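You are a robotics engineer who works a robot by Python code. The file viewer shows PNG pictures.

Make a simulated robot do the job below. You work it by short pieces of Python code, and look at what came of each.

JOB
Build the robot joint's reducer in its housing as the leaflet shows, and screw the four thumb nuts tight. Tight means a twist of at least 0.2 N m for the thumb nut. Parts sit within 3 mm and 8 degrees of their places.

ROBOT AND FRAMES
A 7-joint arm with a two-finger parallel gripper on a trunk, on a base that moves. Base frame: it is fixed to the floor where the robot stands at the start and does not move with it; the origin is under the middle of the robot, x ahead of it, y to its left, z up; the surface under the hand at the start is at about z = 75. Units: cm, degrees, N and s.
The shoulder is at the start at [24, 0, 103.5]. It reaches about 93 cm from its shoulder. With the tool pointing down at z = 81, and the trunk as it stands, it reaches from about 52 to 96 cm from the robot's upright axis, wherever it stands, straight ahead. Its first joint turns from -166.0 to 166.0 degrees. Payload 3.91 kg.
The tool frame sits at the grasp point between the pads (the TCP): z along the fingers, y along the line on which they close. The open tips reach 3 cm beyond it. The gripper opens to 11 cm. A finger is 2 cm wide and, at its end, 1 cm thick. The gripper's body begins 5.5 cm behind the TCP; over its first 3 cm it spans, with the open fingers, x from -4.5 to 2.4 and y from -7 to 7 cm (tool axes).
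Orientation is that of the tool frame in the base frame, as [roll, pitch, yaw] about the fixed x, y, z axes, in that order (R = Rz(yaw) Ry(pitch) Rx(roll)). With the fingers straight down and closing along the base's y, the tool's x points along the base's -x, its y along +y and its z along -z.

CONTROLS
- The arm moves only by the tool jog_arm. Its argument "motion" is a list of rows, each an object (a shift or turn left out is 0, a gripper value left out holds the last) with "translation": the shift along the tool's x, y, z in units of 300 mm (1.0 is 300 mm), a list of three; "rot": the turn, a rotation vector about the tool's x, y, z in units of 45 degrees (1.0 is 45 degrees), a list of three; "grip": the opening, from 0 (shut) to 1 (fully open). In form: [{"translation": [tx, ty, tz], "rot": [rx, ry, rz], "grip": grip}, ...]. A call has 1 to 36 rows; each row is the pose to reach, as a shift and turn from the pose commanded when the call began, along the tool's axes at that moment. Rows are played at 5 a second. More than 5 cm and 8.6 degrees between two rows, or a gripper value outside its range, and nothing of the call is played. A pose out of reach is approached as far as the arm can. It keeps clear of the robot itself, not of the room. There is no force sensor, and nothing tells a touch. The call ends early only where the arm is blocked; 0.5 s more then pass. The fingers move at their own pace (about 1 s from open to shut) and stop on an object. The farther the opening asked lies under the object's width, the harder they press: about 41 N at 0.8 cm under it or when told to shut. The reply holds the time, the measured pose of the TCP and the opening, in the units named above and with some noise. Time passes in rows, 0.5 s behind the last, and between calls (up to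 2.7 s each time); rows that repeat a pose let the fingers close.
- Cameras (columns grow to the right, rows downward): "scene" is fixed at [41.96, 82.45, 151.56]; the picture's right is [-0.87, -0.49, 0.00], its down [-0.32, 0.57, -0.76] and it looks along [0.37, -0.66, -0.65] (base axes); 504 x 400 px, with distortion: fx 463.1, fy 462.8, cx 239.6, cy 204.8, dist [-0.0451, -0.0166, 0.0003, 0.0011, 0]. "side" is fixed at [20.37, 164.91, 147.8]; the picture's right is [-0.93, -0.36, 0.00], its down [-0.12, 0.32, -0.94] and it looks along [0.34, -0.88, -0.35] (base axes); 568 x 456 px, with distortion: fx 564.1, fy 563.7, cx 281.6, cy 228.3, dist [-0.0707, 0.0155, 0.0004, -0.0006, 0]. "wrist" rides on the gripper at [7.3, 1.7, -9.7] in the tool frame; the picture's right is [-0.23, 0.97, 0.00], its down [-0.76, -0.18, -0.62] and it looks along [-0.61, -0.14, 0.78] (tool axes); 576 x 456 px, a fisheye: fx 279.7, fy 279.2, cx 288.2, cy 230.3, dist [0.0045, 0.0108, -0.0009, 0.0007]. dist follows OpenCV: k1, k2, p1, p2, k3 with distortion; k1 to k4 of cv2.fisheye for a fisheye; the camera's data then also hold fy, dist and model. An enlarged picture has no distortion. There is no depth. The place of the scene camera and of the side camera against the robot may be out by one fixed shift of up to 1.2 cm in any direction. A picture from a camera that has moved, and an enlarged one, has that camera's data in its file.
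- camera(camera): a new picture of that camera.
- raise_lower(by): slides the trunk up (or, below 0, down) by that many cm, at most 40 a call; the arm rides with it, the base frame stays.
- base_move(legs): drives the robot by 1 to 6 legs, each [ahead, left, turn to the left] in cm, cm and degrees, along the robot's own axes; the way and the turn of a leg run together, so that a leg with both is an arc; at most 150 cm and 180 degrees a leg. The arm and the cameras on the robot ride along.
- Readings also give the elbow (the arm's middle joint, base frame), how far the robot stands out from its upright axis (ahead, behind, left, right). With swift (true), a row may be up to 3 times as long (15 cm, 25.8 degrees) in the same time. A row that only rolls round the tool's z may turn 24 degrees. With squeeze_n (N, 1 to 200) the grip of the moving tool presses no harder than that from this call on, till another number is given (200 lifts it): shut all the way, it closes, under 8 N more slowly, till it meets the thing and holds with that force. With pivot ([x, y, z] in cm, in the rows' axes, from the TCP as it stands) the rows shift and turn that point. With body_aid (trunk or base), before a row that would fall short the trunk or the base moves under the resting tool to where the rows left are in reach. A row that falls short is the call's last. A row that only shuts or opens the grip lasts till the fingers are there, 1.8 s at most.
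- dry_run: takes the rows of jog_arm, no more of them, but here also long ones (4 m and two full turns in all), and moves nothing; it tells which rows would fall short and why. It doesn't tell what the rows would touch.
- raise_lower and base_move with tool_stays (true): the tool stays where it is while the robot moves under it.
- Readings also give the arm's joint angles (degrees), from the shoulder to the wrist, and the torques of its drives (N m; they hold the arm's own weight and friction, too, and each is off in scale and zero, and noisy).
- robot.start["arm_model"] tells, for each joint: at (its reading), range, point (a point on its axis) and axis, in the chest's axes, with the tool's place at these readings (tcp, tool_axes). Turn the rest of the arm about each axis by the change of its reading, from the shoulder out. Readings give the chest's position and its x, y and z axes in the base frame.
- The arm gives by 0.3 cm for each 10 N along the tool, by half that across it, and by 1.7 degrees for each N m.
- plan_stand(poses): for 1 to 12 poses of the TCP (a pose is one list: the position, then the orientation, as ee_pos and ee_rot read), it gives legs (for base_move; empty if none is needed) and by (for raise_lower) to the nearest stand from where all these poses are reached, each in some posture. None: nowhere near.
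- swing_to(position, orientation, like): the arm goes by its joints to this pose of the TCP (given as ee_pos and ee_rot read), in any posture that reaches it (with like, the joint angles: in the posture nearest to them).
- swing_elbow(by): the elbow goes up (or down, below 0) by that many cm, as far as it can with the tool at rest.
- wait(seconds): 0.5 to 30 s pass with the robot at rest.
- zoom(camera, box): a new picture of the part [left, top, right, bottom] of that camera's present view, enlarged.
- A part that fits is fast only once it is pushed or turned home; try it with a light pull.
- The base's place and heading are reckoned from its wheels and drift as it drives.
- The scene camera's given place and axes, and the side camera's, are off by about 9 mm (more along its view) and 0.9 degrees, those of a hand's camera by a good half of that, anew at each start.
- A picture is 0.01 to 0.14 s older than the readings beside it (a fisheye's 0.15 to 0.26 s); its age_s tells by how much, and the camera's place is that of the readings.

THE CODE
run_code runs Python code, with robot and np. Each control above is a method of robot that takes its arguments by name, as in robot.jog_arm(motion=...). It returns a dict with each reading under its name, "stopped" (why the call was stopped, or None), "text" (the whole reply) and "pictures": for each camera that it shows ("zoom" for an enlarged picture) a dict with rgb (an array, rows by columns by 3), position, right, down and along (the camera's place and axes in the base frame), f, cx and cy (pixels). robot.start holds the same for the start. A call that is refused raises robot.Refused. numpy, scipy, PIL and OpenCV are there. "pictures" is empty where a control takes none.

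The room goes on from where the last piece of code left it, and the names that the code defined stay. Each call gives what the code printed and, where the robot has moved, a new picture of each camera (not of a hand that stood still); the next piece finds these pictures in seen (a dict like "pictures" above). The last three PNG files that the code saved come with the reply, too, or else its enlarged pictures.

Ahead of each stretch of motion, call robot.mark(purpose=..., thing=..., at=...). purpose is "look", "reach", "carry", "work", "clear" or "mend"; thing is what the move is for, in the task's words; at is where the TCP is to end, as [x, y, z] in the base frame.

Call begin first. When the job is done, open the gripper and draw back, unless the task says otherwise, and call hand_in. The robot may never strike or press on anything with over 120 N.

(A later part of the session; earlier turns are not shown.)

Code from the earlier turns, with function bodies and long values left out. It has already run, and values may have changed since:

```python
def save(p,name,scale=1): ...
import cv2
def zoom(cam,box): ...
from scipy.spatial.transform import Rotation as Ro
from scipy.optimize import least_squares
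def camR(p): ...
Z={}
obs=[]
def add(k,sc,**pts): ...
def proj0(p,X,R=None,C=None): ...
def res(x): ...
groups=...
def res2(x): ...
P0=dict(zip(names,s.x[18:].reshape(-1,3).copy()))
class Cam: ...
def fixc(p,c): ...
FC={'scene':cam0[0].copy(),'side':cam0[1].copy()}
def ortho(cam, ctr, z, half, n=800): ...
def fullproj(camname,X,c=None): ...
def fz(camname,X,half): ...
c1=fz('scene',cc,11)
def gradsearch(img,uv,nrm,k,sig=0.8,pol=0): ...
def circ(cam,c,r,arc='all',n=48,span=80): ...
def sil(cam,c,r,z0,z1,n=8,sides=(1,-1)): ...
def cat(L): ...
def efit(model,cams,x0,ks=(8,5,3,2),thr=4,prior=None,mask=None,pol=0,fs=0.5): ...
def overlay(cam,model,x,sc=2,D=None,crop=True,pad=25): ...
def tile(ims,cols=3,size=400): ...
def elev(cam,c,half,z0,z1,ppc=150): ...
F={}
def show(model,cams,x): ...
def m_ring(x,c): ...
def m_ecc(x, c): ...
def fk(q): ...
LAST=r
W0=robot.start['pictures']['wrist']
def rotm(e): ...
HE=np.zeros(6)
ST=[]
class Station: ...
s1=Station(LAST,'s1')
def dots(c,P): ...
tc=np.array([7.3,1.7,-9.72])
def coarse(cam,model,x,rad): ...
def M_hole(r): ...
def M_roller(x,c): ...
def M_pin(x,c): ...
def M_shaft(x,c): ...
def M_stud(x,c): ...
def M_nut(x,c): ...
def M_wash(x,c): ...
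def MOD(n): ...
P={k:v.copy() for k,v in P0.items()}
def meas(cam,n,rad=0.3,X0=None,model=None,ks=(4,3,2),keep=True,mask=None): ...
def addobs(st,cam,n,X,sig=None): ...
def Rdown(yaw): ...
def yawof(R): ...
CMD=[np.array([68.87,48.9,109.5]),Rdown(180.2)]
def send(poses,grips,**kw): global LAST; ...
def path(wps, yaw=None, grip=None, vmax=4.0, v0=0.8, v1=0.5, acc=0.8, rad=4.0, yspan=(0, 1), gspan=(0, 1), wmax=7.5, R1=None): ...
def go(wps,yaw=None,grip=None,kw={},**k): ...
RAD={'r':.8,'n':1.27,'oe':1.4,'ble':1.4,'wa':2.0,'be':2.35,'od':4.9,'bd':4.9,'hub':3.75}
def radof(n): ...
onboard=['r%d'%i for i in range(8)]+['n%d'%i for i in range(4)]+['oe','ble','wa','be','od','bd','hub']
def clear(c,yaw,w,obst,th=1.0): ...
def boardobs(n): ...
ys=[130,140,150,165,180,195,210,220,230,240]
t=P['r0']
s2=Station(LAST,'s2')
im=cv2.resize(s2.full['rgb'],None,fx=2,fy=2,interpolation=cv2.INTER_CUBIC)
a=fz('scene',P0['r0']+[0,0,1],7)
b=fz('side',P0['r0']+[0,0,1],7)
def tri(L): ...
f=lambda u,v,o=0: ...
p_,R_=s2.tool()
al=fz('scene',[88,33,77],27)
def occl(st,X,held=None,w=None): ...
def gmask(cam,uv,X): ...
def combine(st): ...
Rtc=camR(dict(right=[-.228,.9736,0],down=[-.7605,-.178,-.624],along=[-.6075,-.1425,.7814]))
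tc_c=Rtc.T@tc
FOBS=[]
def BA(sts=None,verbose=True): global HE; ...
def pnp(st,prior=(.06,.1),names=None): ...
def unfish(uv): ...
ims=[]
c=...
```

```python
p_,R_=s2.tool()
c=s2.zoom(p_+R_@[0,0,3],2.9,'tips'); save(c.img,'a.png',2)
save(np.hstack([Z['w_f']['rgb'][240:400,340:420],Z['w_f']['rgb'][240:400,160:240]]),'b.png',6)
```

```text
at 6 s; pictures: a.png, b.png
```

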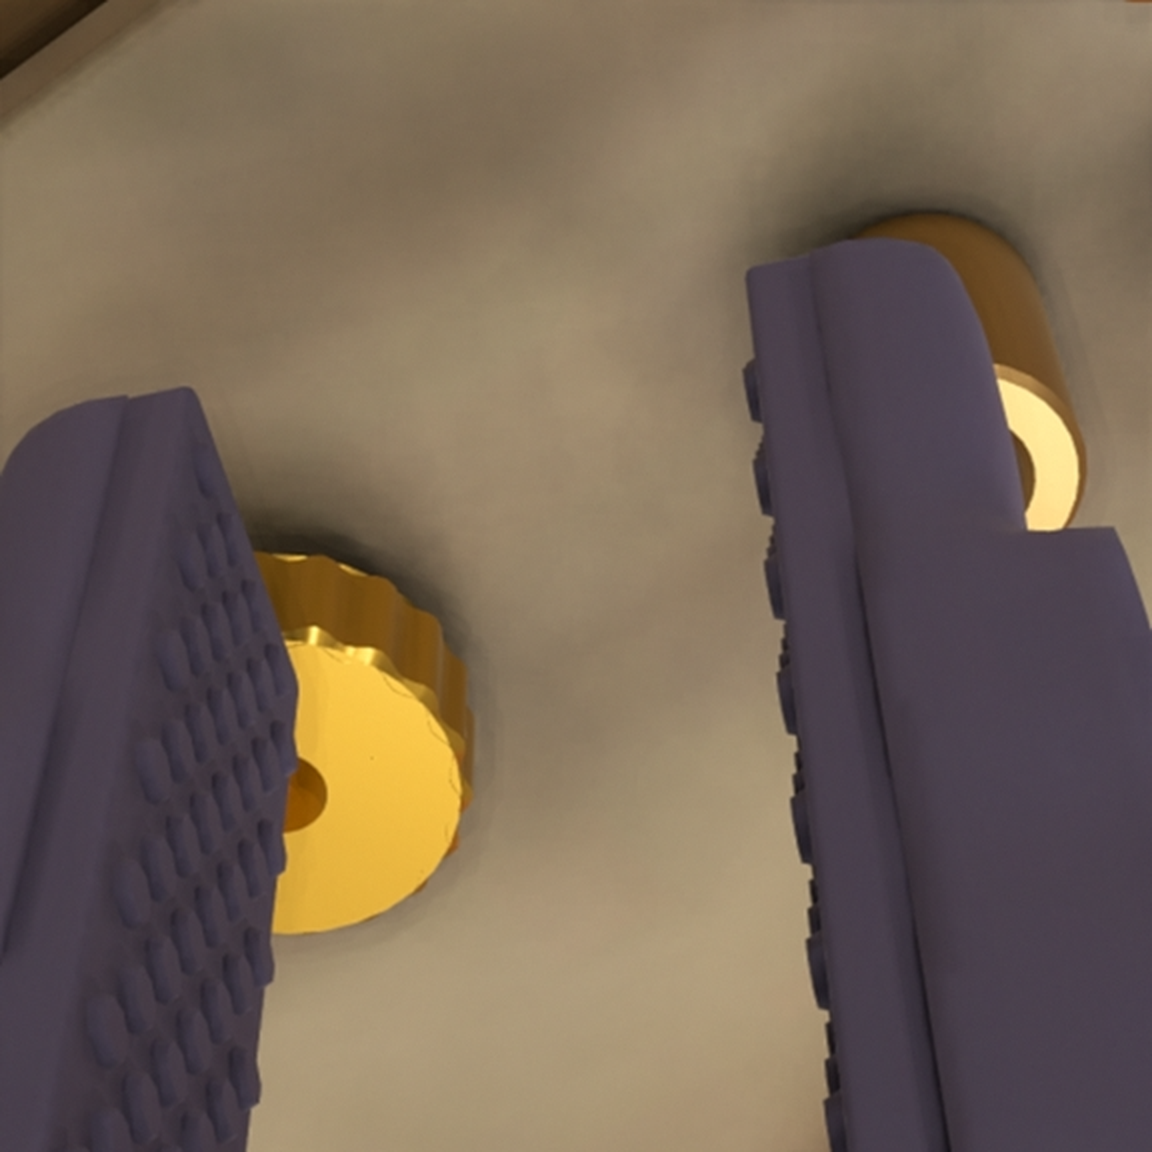

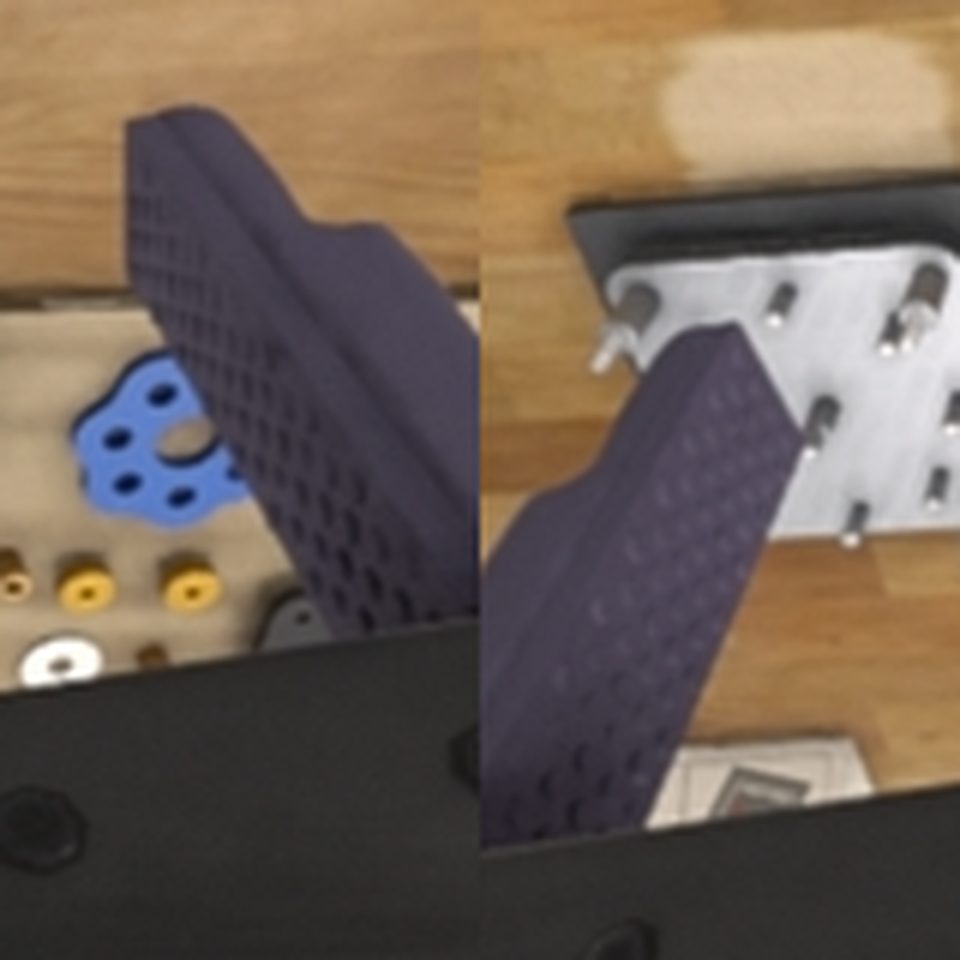

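```python
def cdir(p,uv): 
    d=np.array([(uv[0]-p['cx'])/p['f'],(uv[1]-p['cy'])/p['f'],1.]); return d/np.linalg.norm(d)
h2=lambda u,v:((u+.5)/2-.5,(v+.5)/2-.5)
TOBS=[('w',None,(1,-1,2.71),cdir(s2.z['tips'],h2(193,386)),.015),('w',None,(-1,-1,2.71),cdir(s2.z['tips'],h2(299,688)),.025),('w',None,(1,1,2.71),cdir(s2.z['tips'],h2(746,268)),.015),
 ('w',None,(1,-1,11.01),cdir(Z['w_h'],h2(393,485)),.015),('w',None,(-1,-1,11.01),cdir(Z['w_h'],h2(532,736)),.025),('w',None,(-1,1,11.01),cdir(Z['w_b'],h2(791,158)),.025),('w',None,(1,1,11.01),cdir(Z['w_f'],(340+124.5/6-.5,240+120.5/6-.5)),.03)]
for cn_,c,L_ in(('scene',a,[((-1,-1),f(406,214)),((1,-1),f(452,278)),((1,1),f(314,332))]),('side',b,[((-1,-1),f(1200,268,504)),((1,-1),f(1266,304,504)),((1,1),f(1123,350,504))])):
    for sg,uv in L_: TOBS.append((cn_,s2,(*sg,2.71),cdir(c.p,uv),.05))
FP=np.array([.94,.07,2.97])
def BA(sts=None,verbose=True):
    global HE,FP
    sts=[s_ for s_ in (sts or ST) if len(s_.obs)>=2]
    nm=sorted({o[0] for s_ in sts for o in s_.obs}|{o[1] for o in FOBS}); ix={n:i for i,n in enumerate(nm)}; o_p=21+6*len(sts)
    x0=np.concatenate([HE,FC['scene'],FC['side'],FP]+[s_.d for s_ in sts]+[P[n] for n in nm])
    blocks=[]
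    for j,cn_ in enumerate(('scene','side')):
        O=[o[1:] for o in FOBS if o[0]==cn_]; blocks.append((cn_,6+6*j,O))
    for j,s_ in enumerate(sts): blocks.append((s_,21+6*j,s_.obs))
    B=[]
    for who,off,O in blocks:
        d=np.array([o[1] for o in O]); e1=np.cross(d,[0,1,.001]); e1/=np.linalg.norm(e1,axis=1,keepdims=True); e2=np.cross(d,e1)
        B.append((who,off,np.array([ix[o[0]] for o in O]),e1,e2,np.array([o[2] for o in O])))
    G=[[ix[n] for n in g if n in ix] for g in groups]
    base={k:(robot.start['pictures'][k]['position'],camR(robot.start['pictures'][k])) for k in('scene','side')}
    def fcam(who,x):
        off=6 if who=='scene' else 12
        return base[who][0]+x[off:off+3],Ro.from_rotvec(np.radians(x[off+3:off+6])).as_matrix()@base[who][1]
    def fo(x):
        Q=x[o_p:].reshape(-1,3); out=[]
        for who,off,ii,e1,e2,sg in B:
            C,R=fcam(who,x) if isinstance(who,str) else who.pose(x[:6],x[off:off+6])
            q=(Q[ii]-C)@R; out+=[(q*e1).sum(1)/sg,(q*e2).sum(1)/sg]
        return out
    def ft(x):
        out=[]; Cw=tc+Rtc@x[:3]; Rw=Rtc@Ro.from_rotvec(np.radians(x[3:6])).as_matrix(); fc={k:fcam(k,x) for k in base}
        for who,st,(sx,sy,w),d,sg in TOBS:
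            X=np.array([sx*x[18],sy*(w/2+x[19]),x[20]])
            if who=='w': q=(X-Cw)@Rw
            else:
                j=sts.index(st); p,R=st.tool(x[21+6*j:27+6*j]); q=(p+R@X-fc[who][0])@fc[who][1]
            out.append((q-d*(q@d))/sg)
        return np.concatenate(out)
    def f_(x):
        Q=x[o_p:].reshape(-1,3); o=np.concatenate(fo(x)); o=np.sign(o)*np.sqrt(2*4*(np.sqrt(1+o*o/4)-1))
        out=[o,ft(x),(x[18:21]-[.94,.07,2.98])/[.05,.03,.02],x[:6]/np.array([.4]*3+[.4]*3),x[6:18]/np.array(([.9]*3+[.6]*3)*2),x[21:o_p]/np.tile([.05]*3+[.09]*3,len(sts))]
        for g in G: out.append((Q[g,2]-Q[g,2].mean())/.004)
        out.append((x[o_p:]-x0[o_p:])/5)
        return np.concatenate(out)
    so=least_squares(f_,x0,x_scale='jac',max_nfev=12); x=so.x
    HE=x[:6].copy(); FC['scene']=x[6:12].copy(); FC['side']=x[12:18].copy(); FP=x[18:21].copy()
    for j,s_ in enumerate(sts): s_.d=x[21+6*j:27+6*j].copy()
    for n in nm: P[n]=x[o_p+3*ix[n]:o_p+3*ix[n]+3].copy()
    if verbose:
        sd=np.sqrt(np.diag(np.linalg.inv(so.jac.T@so.jac)))
        print('HE',HE,'sd',sd[:6],'tool-axes shift',Rtc@HE[:3],'FP',FP,'tool res',np.linalg.norm(ft(x).reshape(-1,3),axis=1).round(1)); print(FC)
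        o=fo(x)
        for j,(who,off,ii,*_) in enumerate(B):
            e=np.hypot(o[2*j],o[2*j+1]); print(who if isinstance(who,str) else (who.name,who.d),'n',len(e),'rms %.2f'%np.sqrt((e**2).mean()/2),[(nm[i],round(v,1)) for i,v in zip(ii,e) if v>3])
# roller model: flat top annulus
def M_r2(x,c):
    p=np.array(x[:3]); return cat([circ(c,p,x[3]),circ(c,p,x[4]),sil(c,p,x[5],p[2]-1.5,p[2]-.3)])
BA(); ims=[]
for n in('r1','r2'):
    c=s2.cam(s2.z[n]); z=P[n][2]; m=lambda y,c:M_r2([y[0],y[1],z,*y[2:]],c); y=efit(m,[c],[*P[n][:2],.49,.73,.79],ks=(4,3,2)); print(n,y,P[n],efit.q); ims.append(overlay(c,m,y))
save(tile(ims,2,500),'a.png')
print({k:P[k] for k in('r0b','r1','r2','sh','p0','Sa','wa','bd')})
```

```text
HE [ 0.24  -0.201 -0.431 -0.063 -0.037  0.01 ] sd [0.027 0.035 0.044 0.121 0.097 0.087] tool-axes shift [ 0.36   0.33  -0.211] FP [0.979 0.092 2.982] tool res [0.6 0.5 0.7 0.6 1.4 1.7 0.9 0.3 1.2 0.9 0.4 0.8 1.2]
{'scene': array([-0.517,  1.423,  1.889, -0.562, -0.086, -0.546]), 'side': array([-0.203,  1.156,  0.187,  0.024, -0.326, -0.045])}
scene n 43 rms 0.46 []
side n 43 rms 0.43 []
('s1', array([-0.03 , -0.097, -0.001, -0.101,  0.016, -0.092])) n 20 rms 0.43 []
('s2', array([ 0.03 ,  0.088, -0.006,  0.064, -0.064,  0.039])) n 8 rms 0.31 []
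r1 [75.38  27.906  0.487  0.739  0.792] [75.357 27.909 78.122] (0.07, 112, 112)
r2 [78.637 27.112  0.487  0.74   0.794] [78.609 27.114 78.122] (0.09, 112, 112)
{'r0b': array([77.266, 24.628, 78.122]), 'r1': array([75.357, 27.909, 78.122]), 'r2': array([78.609, 27.114, 78.122]), 'sh': array([70.229, -0.347, 81.011]), 'p0': array([73.49 , -4.801, 80.036]), 'Sa': array([74.945, -6.761, 82.396]), 'wa': array([95.529, 31.302, 76.504]), 'bd': array([81.789, 37.109, 76.923])}
at 6 s; pictures: a.png
```

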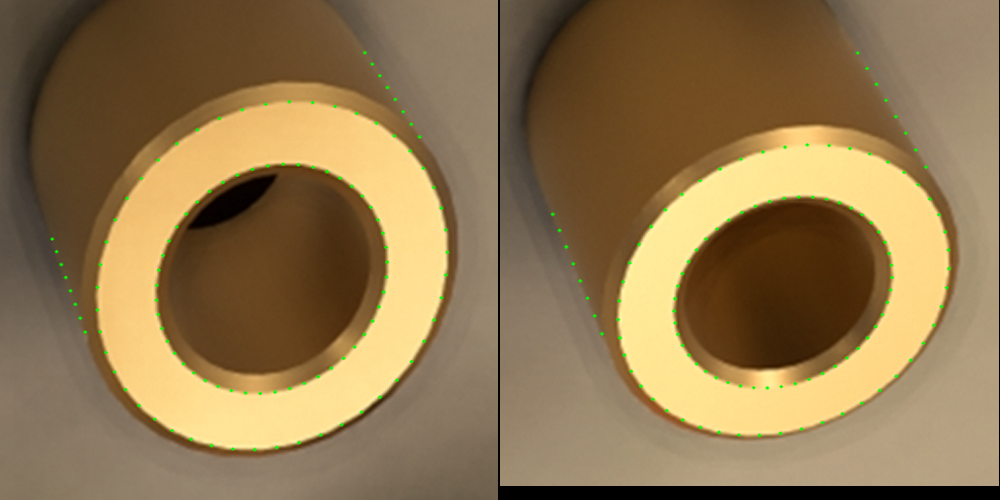

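```python
def M_roller(x,c):
    p=np.array(x[:3]); return cat([circ(c,p,.487),circ(c,p,.74),sil(c,p,.793,p[2]-1.5,p[2]-.3)])
RAD['r0b']=.8; onboard[0]='r0b'
s2.obs=[o for o in s2.obs if o[0] not in('r1','r2')]
for n in('r1','r2'):
    c=s2.cam(s2.z[n]); X=meas(c,n,0,mask=gmask); addobs(s2,c,n,X)
BA(verbose=False)
for n in('r0b','r1','r2'): print(n,P[n],np.array([clear(P[n],y,2.6,boardobs(n)) for y in ys]).round(2))
def OFF(st): return st.tool()[0]-st.cmd[0]
def ROFF(st): return np.degrees(Ro.from_matrix(st.tool()[1]@st.cmd[1].T).as_rotvec())
print(OFF(s1),ROFF(s1),OFF(s2),ROFF(s2))
def grip(w,**kw): return send([(CMD[0],CMD[1])],[w],**kw)
t=np.r_[P['r1'][:2],P['r1'][2]+1.8]-OFF(s2)
robot.mark(purpose='reach',thing='roller 1',at=[float(v) for v in t])
po,gr=path([[t[0],t[1],82.7],t],rad=1.2,vmax=1.2,v0=.5,v1=.3,acc=.25)
send(po+[po[-1]],gr+[0],squeeze_n=20)
s3=Station(LAST,'s3'); combine(s3)
p_,R_=s3.tool(); c=s3.zoom(p_+R_@[0,0,1.8],2.2,'held'); save(c.img,'a.png',1.5)
```

```text
r0b [77.276 24.626 78.12 ] [-0.47 -0.33 -0.28 -0.35 -0.41  0.14  0.61  0.64  0.5   0.53]
r1 [75.37  27.906 78.121] [0.9  1.2  1.44 0.93 0.53 0.56 0.62 0.26 0.05 0.11]
r2 [78.623 27.11  78.121] [-0.47 -0.33 -0.28 -0.35 -0.41  0.14  0.61  0.26  0.05  0.11]
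Traceback (most recent call last):
  File "code22", line 12, in <module>
    print(OFF(s1),ROFF(s1),OFF(s2),ROFF(s2))
          ~~~^^^^
  File "code22", line 10, in OFF
    def OFF(st): return st.tool()[0]-st.cmd[0]
                                     ~~~~~~^^^
TypeError: 'NoneType' object is not subscriptable
at 6 s; pictures: none, as the robot has not moved
```

```python
print(OFF(s2),ROFF(s2))
def grip(w,**kw): return send([(CMD[0],CMD[1])],[w],**kw)
t=np.r_[P['r1'][:2],P['r1'][2]+1.8]-OFF(s2)
robot.mark(purpose='reach',thing='roller 1',at=[float(v) for v in t])
po,gr=path([[t[0],t[1],82.7],t],rad=1.2,vmax=1.2,v0=.5,v1=.3,acc=.25)
send(po+[po[-1]],gr+[0],squeeze_n=20)
s3=Station(LAST,'s3'); combine(s3)
p_,R_=s3.tool(); c=s3.zoom(p_+R_@[0,0,1.8],2.2,'held'); save(c.img,'a.png',1.5)
```

```text
[-0.012 -0.089 -0.007] [ 0.235  0.076 -0.035]
t 9.6 rows 9 cmd [75.382 27.994 79.928] yaw 146.0 err [-0.132 -0.284  0.122] [ 0.112  0.166 -0.1  ] open 1.51 q [67.9, 87.5, -93.8, 134.9, -94.3, 89.0, -78.6] tau [0.21, 11.29, 7.51, 0.93, 0.01, 0.13, 0.15] chest z 103.15
at 10 s; pictures: scene, wrist, side, a.png
```

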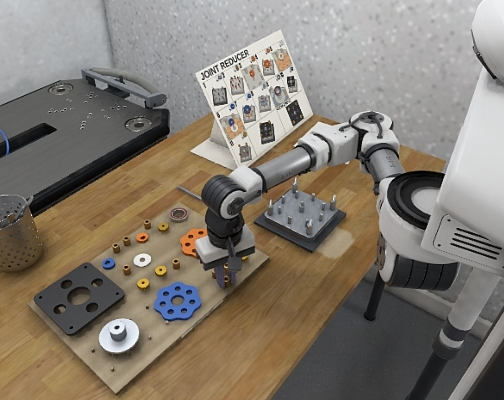

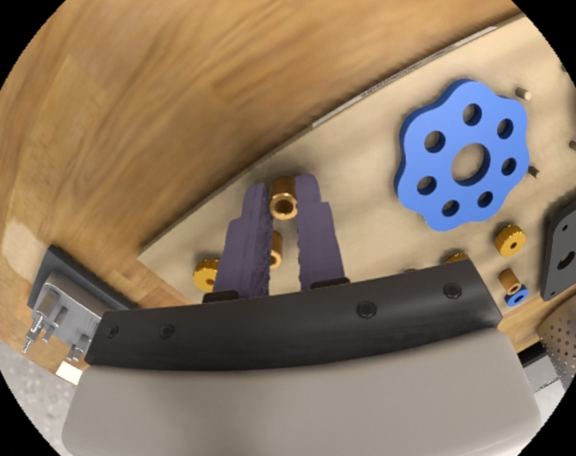

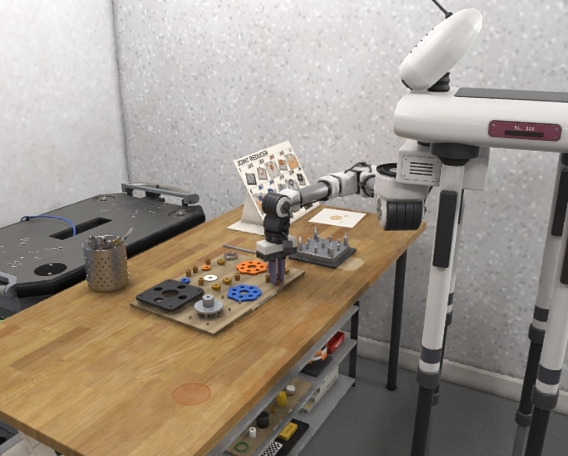

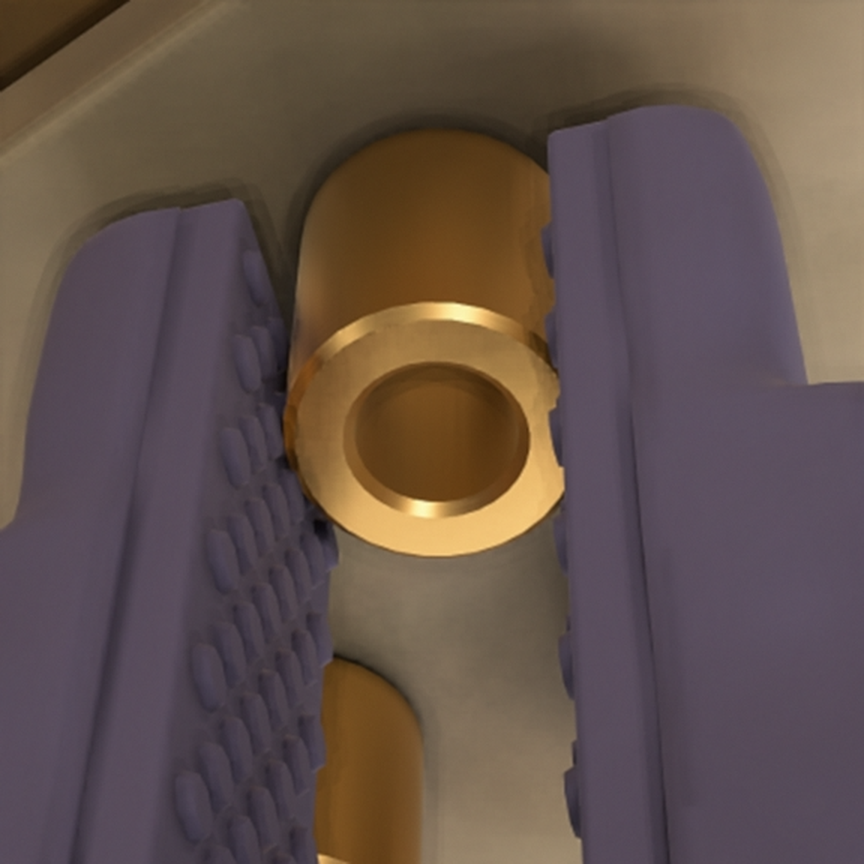

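```python
DF=np.diag([1.,-1,-1])
def toolcam(st,p):
    c=Cam(p,DF@(tc+Rtc@HE[:3]),DF@Rtc@Ro.from_rotvec(np.radians(HE[3:])).as_matrix()); c.st=st; return c
def tmask(cam,uv,X):
    p,R=cam.st.tool(); return ~occl(cam.st,p+(X@DF)@R.T,held=[([9,9,9],[9,9,9])])*1.0
def held_roller(st,x0=(0,0,-1.8)):
    p_,R_=st.tool(); c=toolcam(st,st.zoom(p_+R_@(DF@x0),2,'held').p)
    m=lambda x,c:cat([circ(c,x[:3],.487-x[3]),circ(c,x[:3],.74+x[3])])
    x=coarse(c,m,[*x0,0],.35); x=efit(m,[c],x,ks=(5,3,2,2),mask=tmask,prior=[1,1,.3,.003],fs=.3)
    # bottom rim, for the lean
    mb=lambda y,c:circ(c,[y[0],y[1],x[2]-1.94],.795,'near',span=50)
    y=efit(mb,[c],x[:2],ks=(4,3,2),mask=tmask)
    print('held roller (tool x,-y,-z)',x,efit.q,'bottom',y); ims.append(overlay(c,lambda x_,c:cat([m(x_,c),mb(y,c)]),x))
    return DF@x[:3]
def visible(st,n,rr=.6,maxang=60):
    C,R=st.pose(); q=(P[n]-C)@R; u=st.fish(P[n])
    if np.degrees(np.arccos(q[2]/np.linalg.norm(q)))>maxang or not(15<u[0]<560 and 15<u[1]<440): return False
    return occl(st,P[n]+rr*np.array([[1,0,0],[-1,0,0],[0,1,0],[0,-1,0],[0,0,0]])).sum()<=1
def survey(st,names,rad=.25,nmax=9,dmax=40):
    C,_=st.pose(); ns=sorted([n for n in names if visible(st,n) and np.linalg.norm(P[n]-C)<dmax],key=lambda n:np.linalg.norm(P[n]-C))[:nmax]
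    for n in ns: st.zoom(P[n]-[0,0,.7],2.2,n)
    for it,rd in enumerate((rad,0)):
        st.obs=[]
        for n in ns:
            c=st.cam(st.z[n]); X=meas(c,n,rd,mask=gmask,keep=it==1)
            if efit.q[1]>.4*efit.q[2] and np.linalg.norm(X-P[n])<(.5 if it==0 else .25): addobs(st,c,n,X)
            elif it==1: print('dropped',n,X-P[n],efit.q)
        if len(st.obs)>=2: pnp(st)
ims=[]; onboard.remove('r1')
survey(s3,onboard+['c0','c1','c3']); h=held_roller(s3); print(OFF(s3),ROFF(s3)); p_,R_=s3.tool(); print('roller in world',p_+R_@h,P['r1'])
save(tile(ims,4,300),'a.png')
```

```text
held roller (tool x,-y,-z) [ 0.022 -0.018 -1.753 -0.001] (0.14, 18, 24) bottom [ 0.01  -0.014]
[-0.118 -0.203  0.089] [ 0.119  0.161 -0.089]
roller in world [75.251 27.823 78.264] [75.37  27.906 78.121]
at 10 s; pictures: a.png
```

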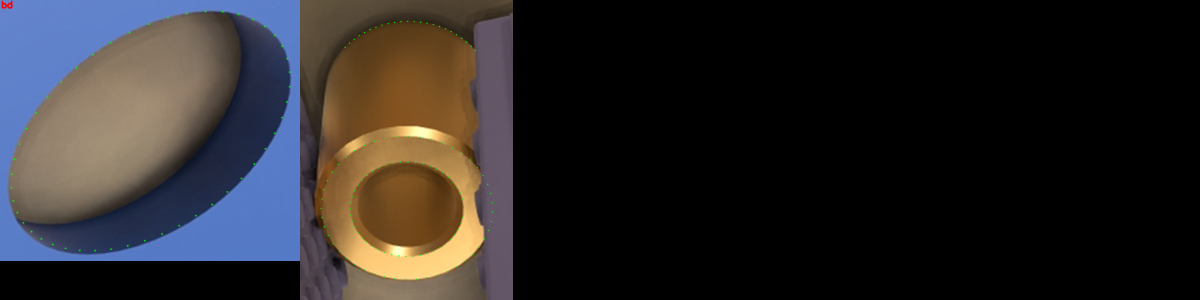

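```python
OFFm=np.array([-.05,-.13,.03])
Rg=Rdown(146); t=P['p0']+[0,0,1.0]-Rg@(h+[0,0,2.0])-OFFm
robot.mark(purpose='carry',thing='roller 1',at=[float(t[0]),float(t[1]),float(t[2]-3.1)])
go([[CMD[0][0],CMD[0][1],88],[t[0],t[1],88.5],t],yaw=146,rad=[4,2.5])
s4=Station(LAST,'s4'); combine(s4)
ims=[]; h=held_roller(s4)
im=cv2.resize(s4.full['rgb'],None,fx=2,fy=2,interpolation=cv2.INTER_CUBIC)
for n,X in P.items():
    u=s4.fish(X)*2+.5; cv2.circle(im,(int(u[0]),int(u[1])),2,(0,255,0),-1); cv2.putText(im,n,(int(u[0])+5,int(u[1])),0,.45,(0,255,0),1)
save(im,'a.png')
HN=['p%d'%i for i in range(8)]+['Sa','Sb','Sc','Sd','sh']
for n in HN: s4.zoom(P[n]-[0,0,.9],2.4,n)
save(tile([dots(s4.cam(s4.z[n]),{n:P[n]}) for n in HN if n not in('Sa',)],4,400),'b.png')
```

```text
t 13.0 rows 15 cmd [73.564 -4.698 84.761] yaw 146.0 err [-0.124 -0.102  0.119] [-0.139 -0.027 -0.   ] open 1.5 q [101.5, 86.5, -84.6, 112.4, -91.2, 96.3, -135.1] tau [0.66, 13.51, 8.64, 0.93, -0.12, 0.04, 0.12] chest z 103.43 
held roller (tool x,-y,-z) [ 0.019 -0.017 -1.751 -0.001] (0.15, 18, 24) bottom [ 0.012 -0.011]
Traceback (most recent call last):
  File "code25", line 13, in <module>
    for n in HN: s4.zoom(P[n]-[0,0,.9],2.4,n)
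                 ~~~~~~~^^^^^^^^^^^^^^^^^^^^^
  File "code13", line 28, in zoom
    p=zoom('wrist',[max(uv[0]-h,0),max(uv[1]-h,0),min(uv[0]+h,575),min(uv[1]+h,455)]); s.z[key or len(s.z)]=p; return s.cam(p)
  File "code2", line 3, in zoom
    r=robot.zoom(camera=cam,box=list(map(float,box))); return r['pictures']['zoom']
Refused: -25.65577591415707 is not a number from 0 to 456
at 13 s; pictures: scene, wrist, side, a.png
```

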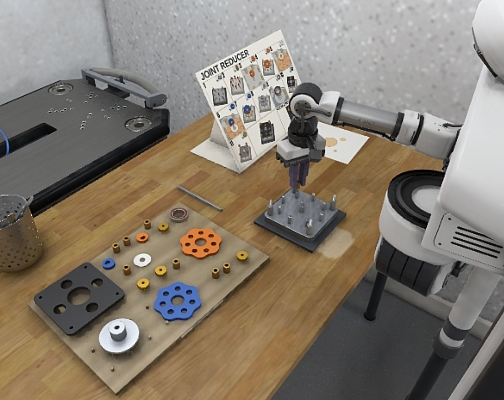

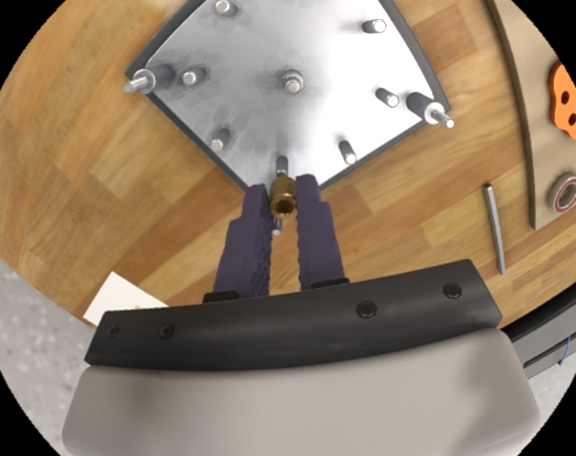

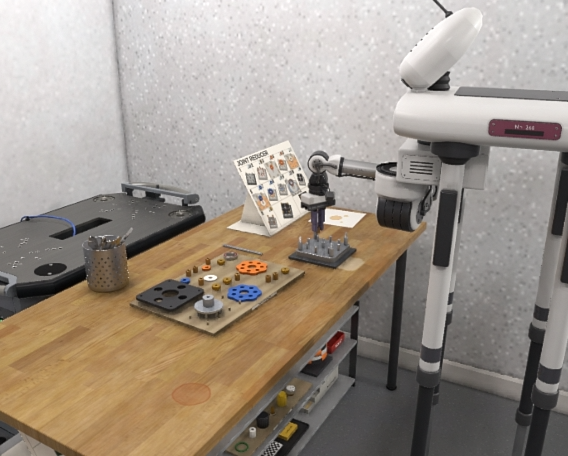

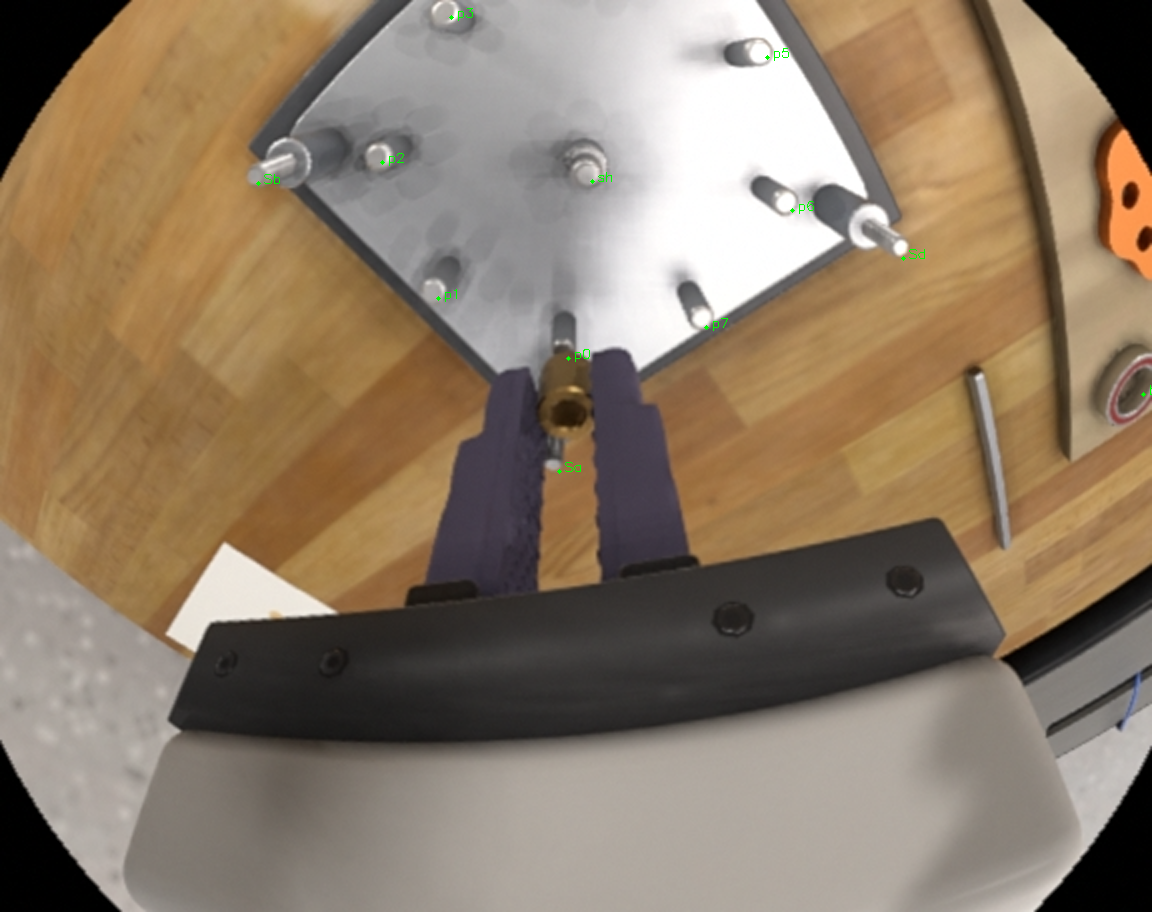

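```python
ns=['p0','p1','p2','p3','p5','p6','p7','Sa','Sb','Sd','sh']
for n in ns: s4.zoom(P[n]-[0,0,.9],2.,n,minh=36)
save(tile([dots(s4.cam(s4.z[n]),{n:P[n]}) for n in ns],4,420),'b.png')
```

```text
at 13 s; pictures: b.png
```

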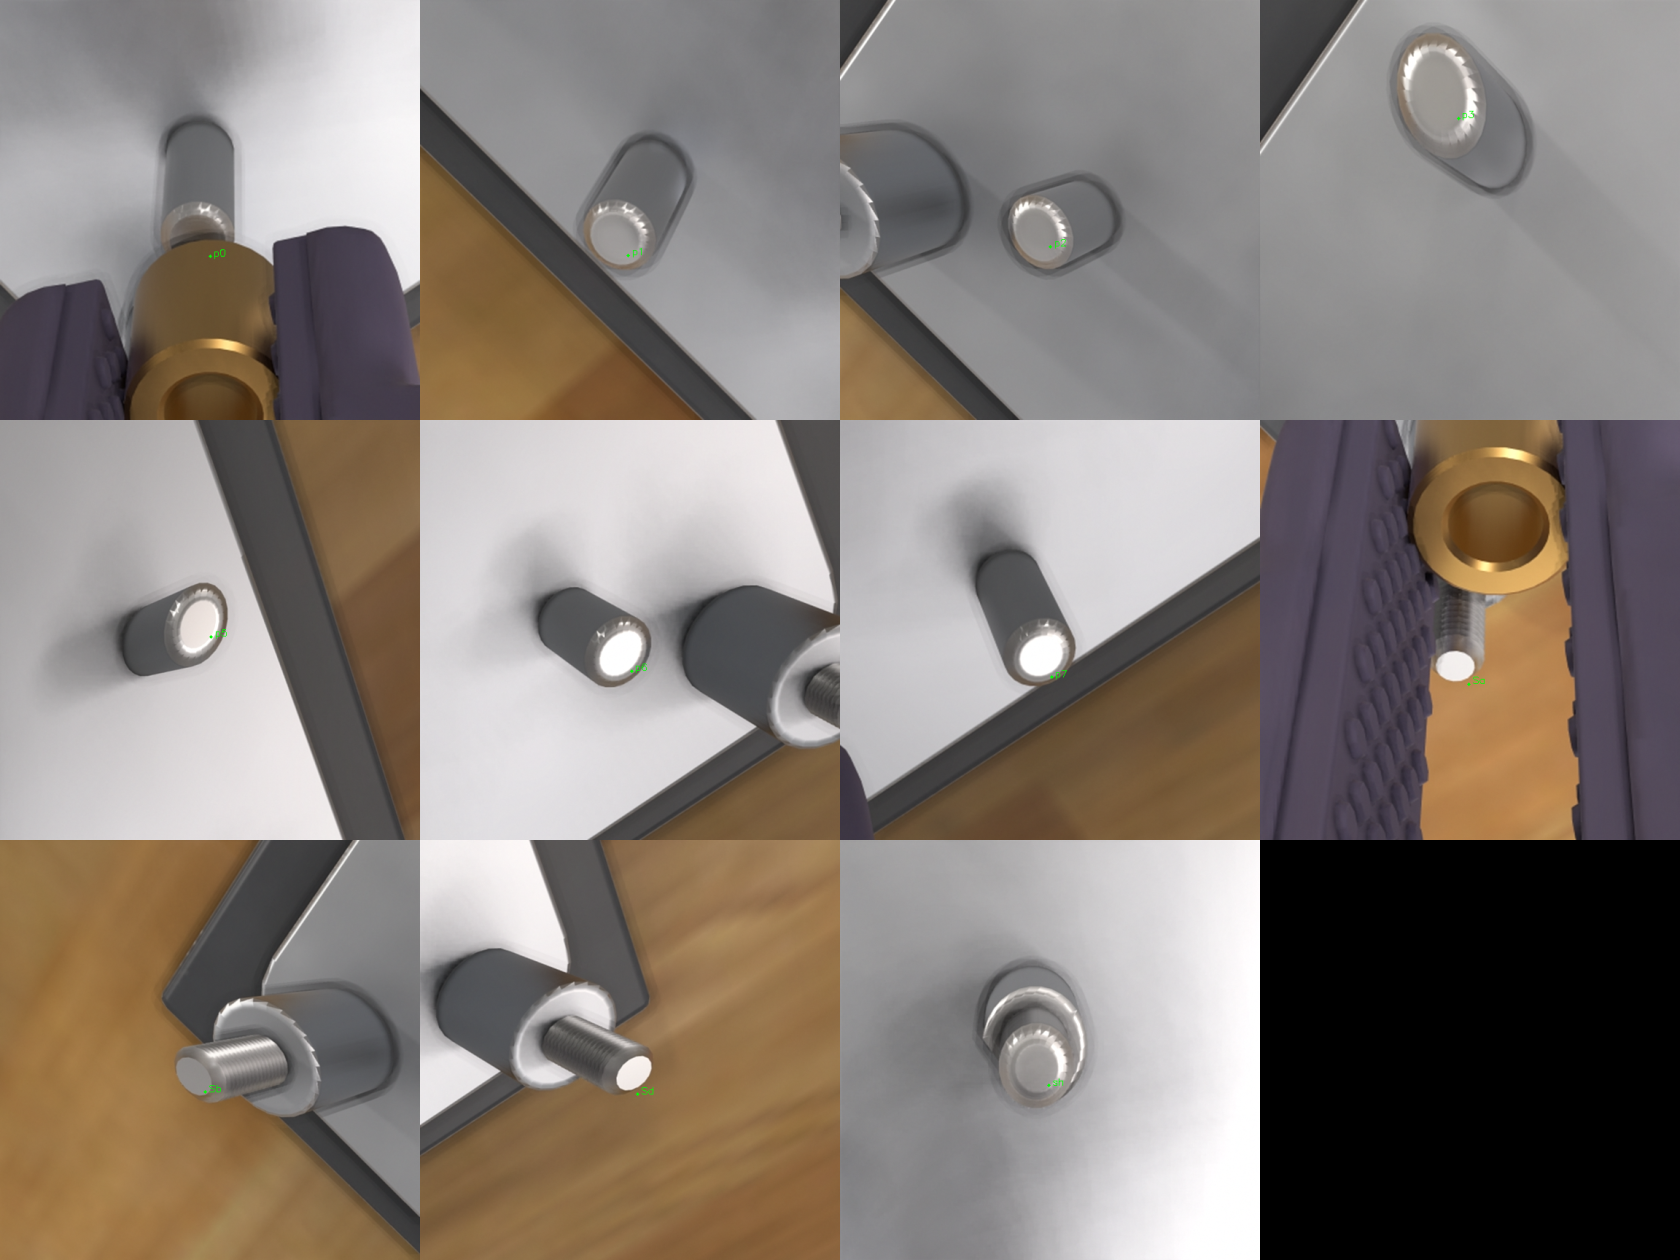

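```python
def M_pin(x,c):
    p=np.array(x[:3]); return cat([circ(c,p-[0,0,.12],.397),sil(c,p,.397,p[2]-1.5,p[2]-.3,n=6)])
def M_shaft(x,c):
    p=np.array(x[:3]); return circ(c,p-[0,0,.12],.397)
def M_stud(x,c):
    p=np.array(x[:3]); return cat([circ(c,p,.185)])
ims=[]
for n in ns:
    c=s4.cam(s4.z[n]); 
    if n=='p0': continue
    X=meas(c,n,.15,P[n]+[-.2,.05,0],mask=gmask)
    r0=.185 if n[0]=='S' else .397; dz=0 if n[0]=='S' else .12
    m=lambda y,c:circ(c,[y[0],y[1],X[2]-dz],y[2]); y=efit(m,[c],[X[0],X[1],r0],ks=(3,2),mask=gmask)
    print(n,X-P[n],y-[X[0],X[1],0],efit.q)
save(tile(ims,5,330),'a.png')
```

```text
p1 [-0.292  0.016  0.   ] [ 0.005 -0.003  0.399] (0.79, 26, 48)
p2 [-0.186  0.013  0.   ] [-0.001  0.     0.398] (0.12, 45, 48)
p3 [-0.285 -0.061  0.   ] [-0.001  0.001  0.396] (0.66, 29, 48)
p5 [-0.216 -0.047  0.   ] [-0.001  0.001  0.395] (0.1, 45, 48)
p6 [-0.257  0.013  0.   ] [0.    0.001 0.396] (0.11, 39, 48)
p7 [-0.267  0.07   0.   ] [0.001 0.001 0.397] (0.14, 42, 48)
Sa [-0.251  0.09   0.   ] [-0.013 -0.01   0.199] (0.11, 25, 48)
Sb [-0.172  0.079  0.   ] [ 0.012 -0.003  0.197] (0.09, 48, 48)
Sd [-0.287  0.086  0.   ] [ 0.005 -0.011  0.197] (0.08, 48, 48)
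sh [-0.234  0.19   0.   ] [-0.004  0.002  0.401] (1.28, 19, 48)
at 13 s; pictures: a.png
```

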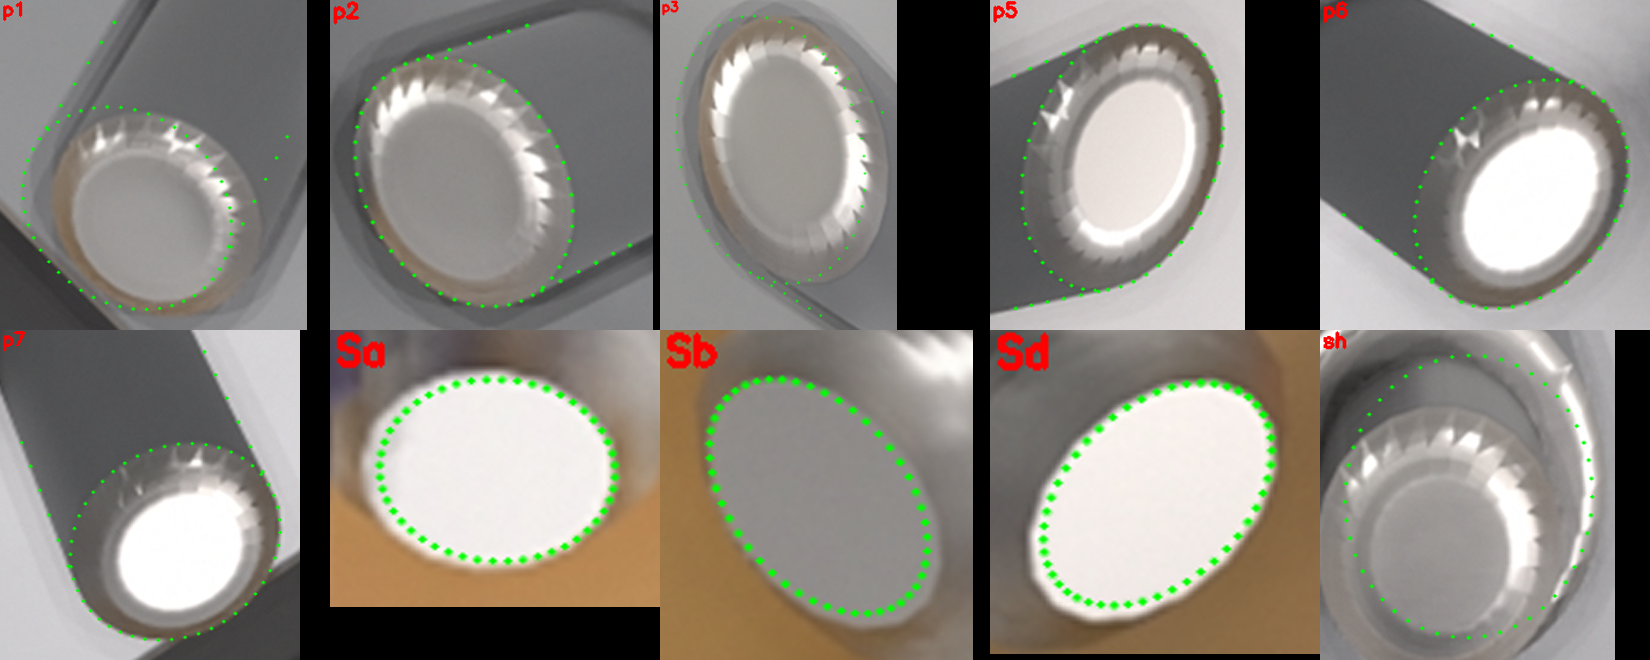

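```python
def M_stud(x,c): return circ(c,np.array(x[:3]),.197)
PIN_ANG={'p6':0,'p5':45,'p4':90,'p3':135,'p2':180,'p1':225,'p0':270,'p7':315}; STUD_ANG={'Sd':0,'Sc':90,'Sb':180,'Sa':270}
def housefit(get):
    zp=np.array([complex(*get(n)[:2]) for n in PIN_ANG]); zs=np.array([complex(*get(n)[:2]) for n in STUD_ANG]); z0=complex(*get('sh')[:2])
    ep=np.exp(1j*np.radians(list(PIN_ANG.values()))); es=np.exp(1j*np.radians(list(STUD_ANG.values())))
    c=(zp.sum()+zs.sum()+z0)/13; ap=((zp-c)/ep).mean(); as_=((zs-c)/es).mean(); u=(8*ap*abs(ap)+4*as_*abs(as_)); u/=abs(u)
    Rp=(ap/u).real; Rs=(as_/u).real; e=np.r_[zp-c-Rp*u*ep,zs-c-Rs*u*es,z0-c]
    return c,np.degrees(np.angle(u)),Rp,Rs,np.r_[e.real,e.imag]
EXTRA=[lambda get:housefit(get)[4]/.002]
import inspect
def BA(sts=None,verbose=True):
    global HE,FP
    sts=[s_ for s_ in (sts or ST) if len(s_.obs)>=2]
    nm=sorted({o[0] for s_ in sts for o in s_.obs}|{o[1] for o in FOBS}); ix={n:i for i,n in enumerate(nm)}; o_p=21+6*len(sts)
    x0=np.concatenate([HE,FC['scene'],FC['side'],FP]+[s_.d for s_ in sts]+[P[n] for n in nm])
    blocks=[]
    for j,cn_ in enumerate(('scene','side')):
        O=[o[1:] for o in FOBS if o[0]==cn_]; blocks.append((cn_,6+6*j,O))
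    for j,s_ in enumerate(sts): blocks.append((s_,21+6*j,s_.obs))
    B=[]
    for who,off,O in blocks:
        d=np.array([o[1] for o in O]); e1=np.cross(d,[0,1,.001]); e1/=np.linalg.norm(e1,axis=1,keepdims=True); e2=np.cross(d,e1)
        B.append((who,off,np.array([ix[o[0]] for o in O]),e1,e2,np.array([o[2] for o in O])))
    G=[[ix[n] for n in g if n in ix] for g in groups]
    base={k:(robot.start['pictures'][k]['position'],camR(robot.start['pictures'][k])) for k in('scene','side')}
    rv=lambda v:cv2.Rodrigues(np.radians(v))[0]
    def fcam(who,x):
        off=6 if who=='scene' else 12
        return base[who][0]+x[off:off+3],rv(x[off+3:off+6])@base[who][1]
    def fo(x):
        Q=x[o_p:].reshape(-1,3); out=[]; Cw=tc+Rtc@x[:3]; Rw=Rtc@rv(x[3:6])
        for who,off,ii,e1,e2,sg in B:
            if isinstance(who,str): C,R=fcam(who,x)
            else: Rt=rv(x[off+3:off+6])@who.tR; C=who.tp+x[off:off+3]+Rt@Cw; R=Rt@Rw
            q=(Q[ii]-C)@R; out+=[(q*e1).sum(1)/sg,(q*e2).sum(1)/sg]
        return out
    def ft(x):
        out=[]; Cw=tc+Rtc@x[:3]; Rw=Rtc@rv(x[3:6]); fc={k:fcam(k,x) for k in base}
        for who,st,(sx,sy,w),d,sg in TOBS:
            X=np.array([sx*x[18],sy*(w/2+x[19]),x[20]])
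            if who=='w': q=(X-Cw)@Rw
            else:
                j=sts.index(st); dd=x[21+6*j:27+6*j]; q=(st.tp+dd[:3]+rv(dd[3:])@st.tR@X-fc[who][0])@fc[who][1]
            out.append((q-d*(q@d))/sg)
        return np.concatenate(out)
    sp=np.concatenate([[.15]*3+[.15]*3 if s_ is s1 else [.06]*3+[.09]*3 for s_ in sts])
    def f_(x):
        Q=x[o_p:].reshape(-1,3); o=np.concatenate(fo(x)); o=np.sign(o)*np.sqrt(2*4*(np.sqrt(1+o*o/4)-1))
        out=[o,ft(x),(x[18:21]-[.97,.08,2.98])/[.05,.03,.02],x[:6]/np.array([.4]*3+[.4]*3),x[6:18]/np.array(([.9]*3+[.6]*3)*2),x[21:o_p]/sp]
        for g in G: out.append((Q[g,2]-Q[g,2].mean())/.003)
        out.append((x[o_p:]-x0[o_p:])/5)
        for ex in EXTRA: out.append(ex(lambda n:Q[ix[n]]))
        return np.concatenate(out)
    so=least_squares(f_,x0,x_scale='jac',max_nfev=8); x=so.x
    HE=x[:6].copy(); FC['scene']=x[6:12].copy(); FC['side']=x[12:18].copy(); FP=x[18:21].copy()
    for j,s_ in enumerate(sts): s_.d=x[21+6*j:27+6*j].copy()
    for n in nm: P[n]=x[o_p+3*ix[n]:o_p+3*ix[n]+3].copy()
    sd=np.sqrt(np.diag(np.linalg.inv(so.jac.T@so.jac)))
    print('HE',HE,'sd',sd[:6],'FP',FP,'house',np.round(housefit(lambda n:P[n])[:4],3),'z pin,stud,shaft,roller',P['p0'][2].round(3),P['Sa'][2].round(3),P['sh'][2].round(3),P['r2'][2].round(3))
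    if verbose:
        print('tool res',np.linalg.norm(ft(x).reshape(-1,3),axis=1).round(1))
        o=fo(x)
        for j,(who,off,ii,*_) in enumerate(B):
            e=np.hypot(o[2*j],o[2*j+1]); print(who if isinstance(who,str) else (who.name,who.d,*((OFF(who),ROFF(who)) if who.cmd else ())),'n',len(e),'rms %.2f'%np.sqrt((e**2).mean()/2),[(nm[i],round(v,1)) for i,v in zip(ii,e) if v>3])
def addobs(st,cam,n,X,sig=None):
    d=(X-cam.C)@cam.R; dist=np.linalg.norm(d)
    st.obs.append((n,d/dist,sig or .004+dist*2.5e-4))
s4.obs=[]
for n in('p2','p5','p6','p7','Sa','Sb','Sd'):
    c=s4.cam(s4.z[n]); X=meas(c,n,.12,P[n]+[-.24,.04,0],mask=gmask); addobs(s4,c,n,X)
BA()
ims=[]; s4.obs=[]
for n in ns:
    c=s4.cam(s4.z[n]); X=meas(c,n,0,mask=gmask,ks=(3,2,2)); print(n,X-P[n],efit.q)
    if n!='p0': addobs(s4,c,n,X)
save(tile(ims,6,280),'a.png')
```

```text
HE [ 0.201 -0.162 -0.394  0.098  0.096  0.061] sd [0.028 0.029 0.044 0.095 0.1   0.078] FP [0.976 0.085 2.982] house [70.119-0.319j 36.224+0.j     5.502+0.j     7.911+0.j   ] z pin,stud,shaft,roller 80.019 82.371 80.988 78.119
tool res [0.3 0.6 0.5 0.2 1.3 2.  0.9 0.2 1.3 0.9 0.2 1.  0.9]
scene n 43 rms 0.62 []
side n 43 rms 0.42 []
('s1', array([-0.062, -0.306, -0.038, -0.119, -0.014, -0.113])) n 20 rms 0.43 []
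('s2', array([-0.059,  0.029, -0.037,  0.011, -0.013,  0.034]), array([-0.1  , -0.149, -0.038]), array([ 0.177,  0.133, -0.034])) n 8 rms 0.38 []
('s4', array([ 0.07 ,  0.013,  0.034,  0.05 , -0.022, -0.063]), array([ 0.029, -0.06 ,  0.183]), array([-0.023, -0.02 , -0.061])) n 7 rms 0.26 []
p0 [ 0.003 -0.     0.   ] (0.12, 38, 60)
p1 [-0.    -0.001  0.   ] (0.2, 57, 60)
p2 [-0.001 -0.002  0.   ] (0.18, 57, 60)
p3 [ 0.001 -0.     0.   ] (0.17, 54, 60)
p5 [ 0.001 -0.001  0.   ] (0.12, 56, 60)
p6 [0.003 0.001 0.   ] (0.1, 52, 60)
p7 [ 0.002 -0.     0.   ] (0.13, 53, 60)
Sa [0.002 0.003 0.   ] (0.09, 25, 48)
Sb [-0.002  0.001  0.   ] (0.09, 48, 48)
Sd [-0.003  0.002  0.   ] (0.11, 48, 48)
sh [ 0.007 -0.004  0.   ] (0.16, 41, 48)
at 13 s; pictures: a.png
```

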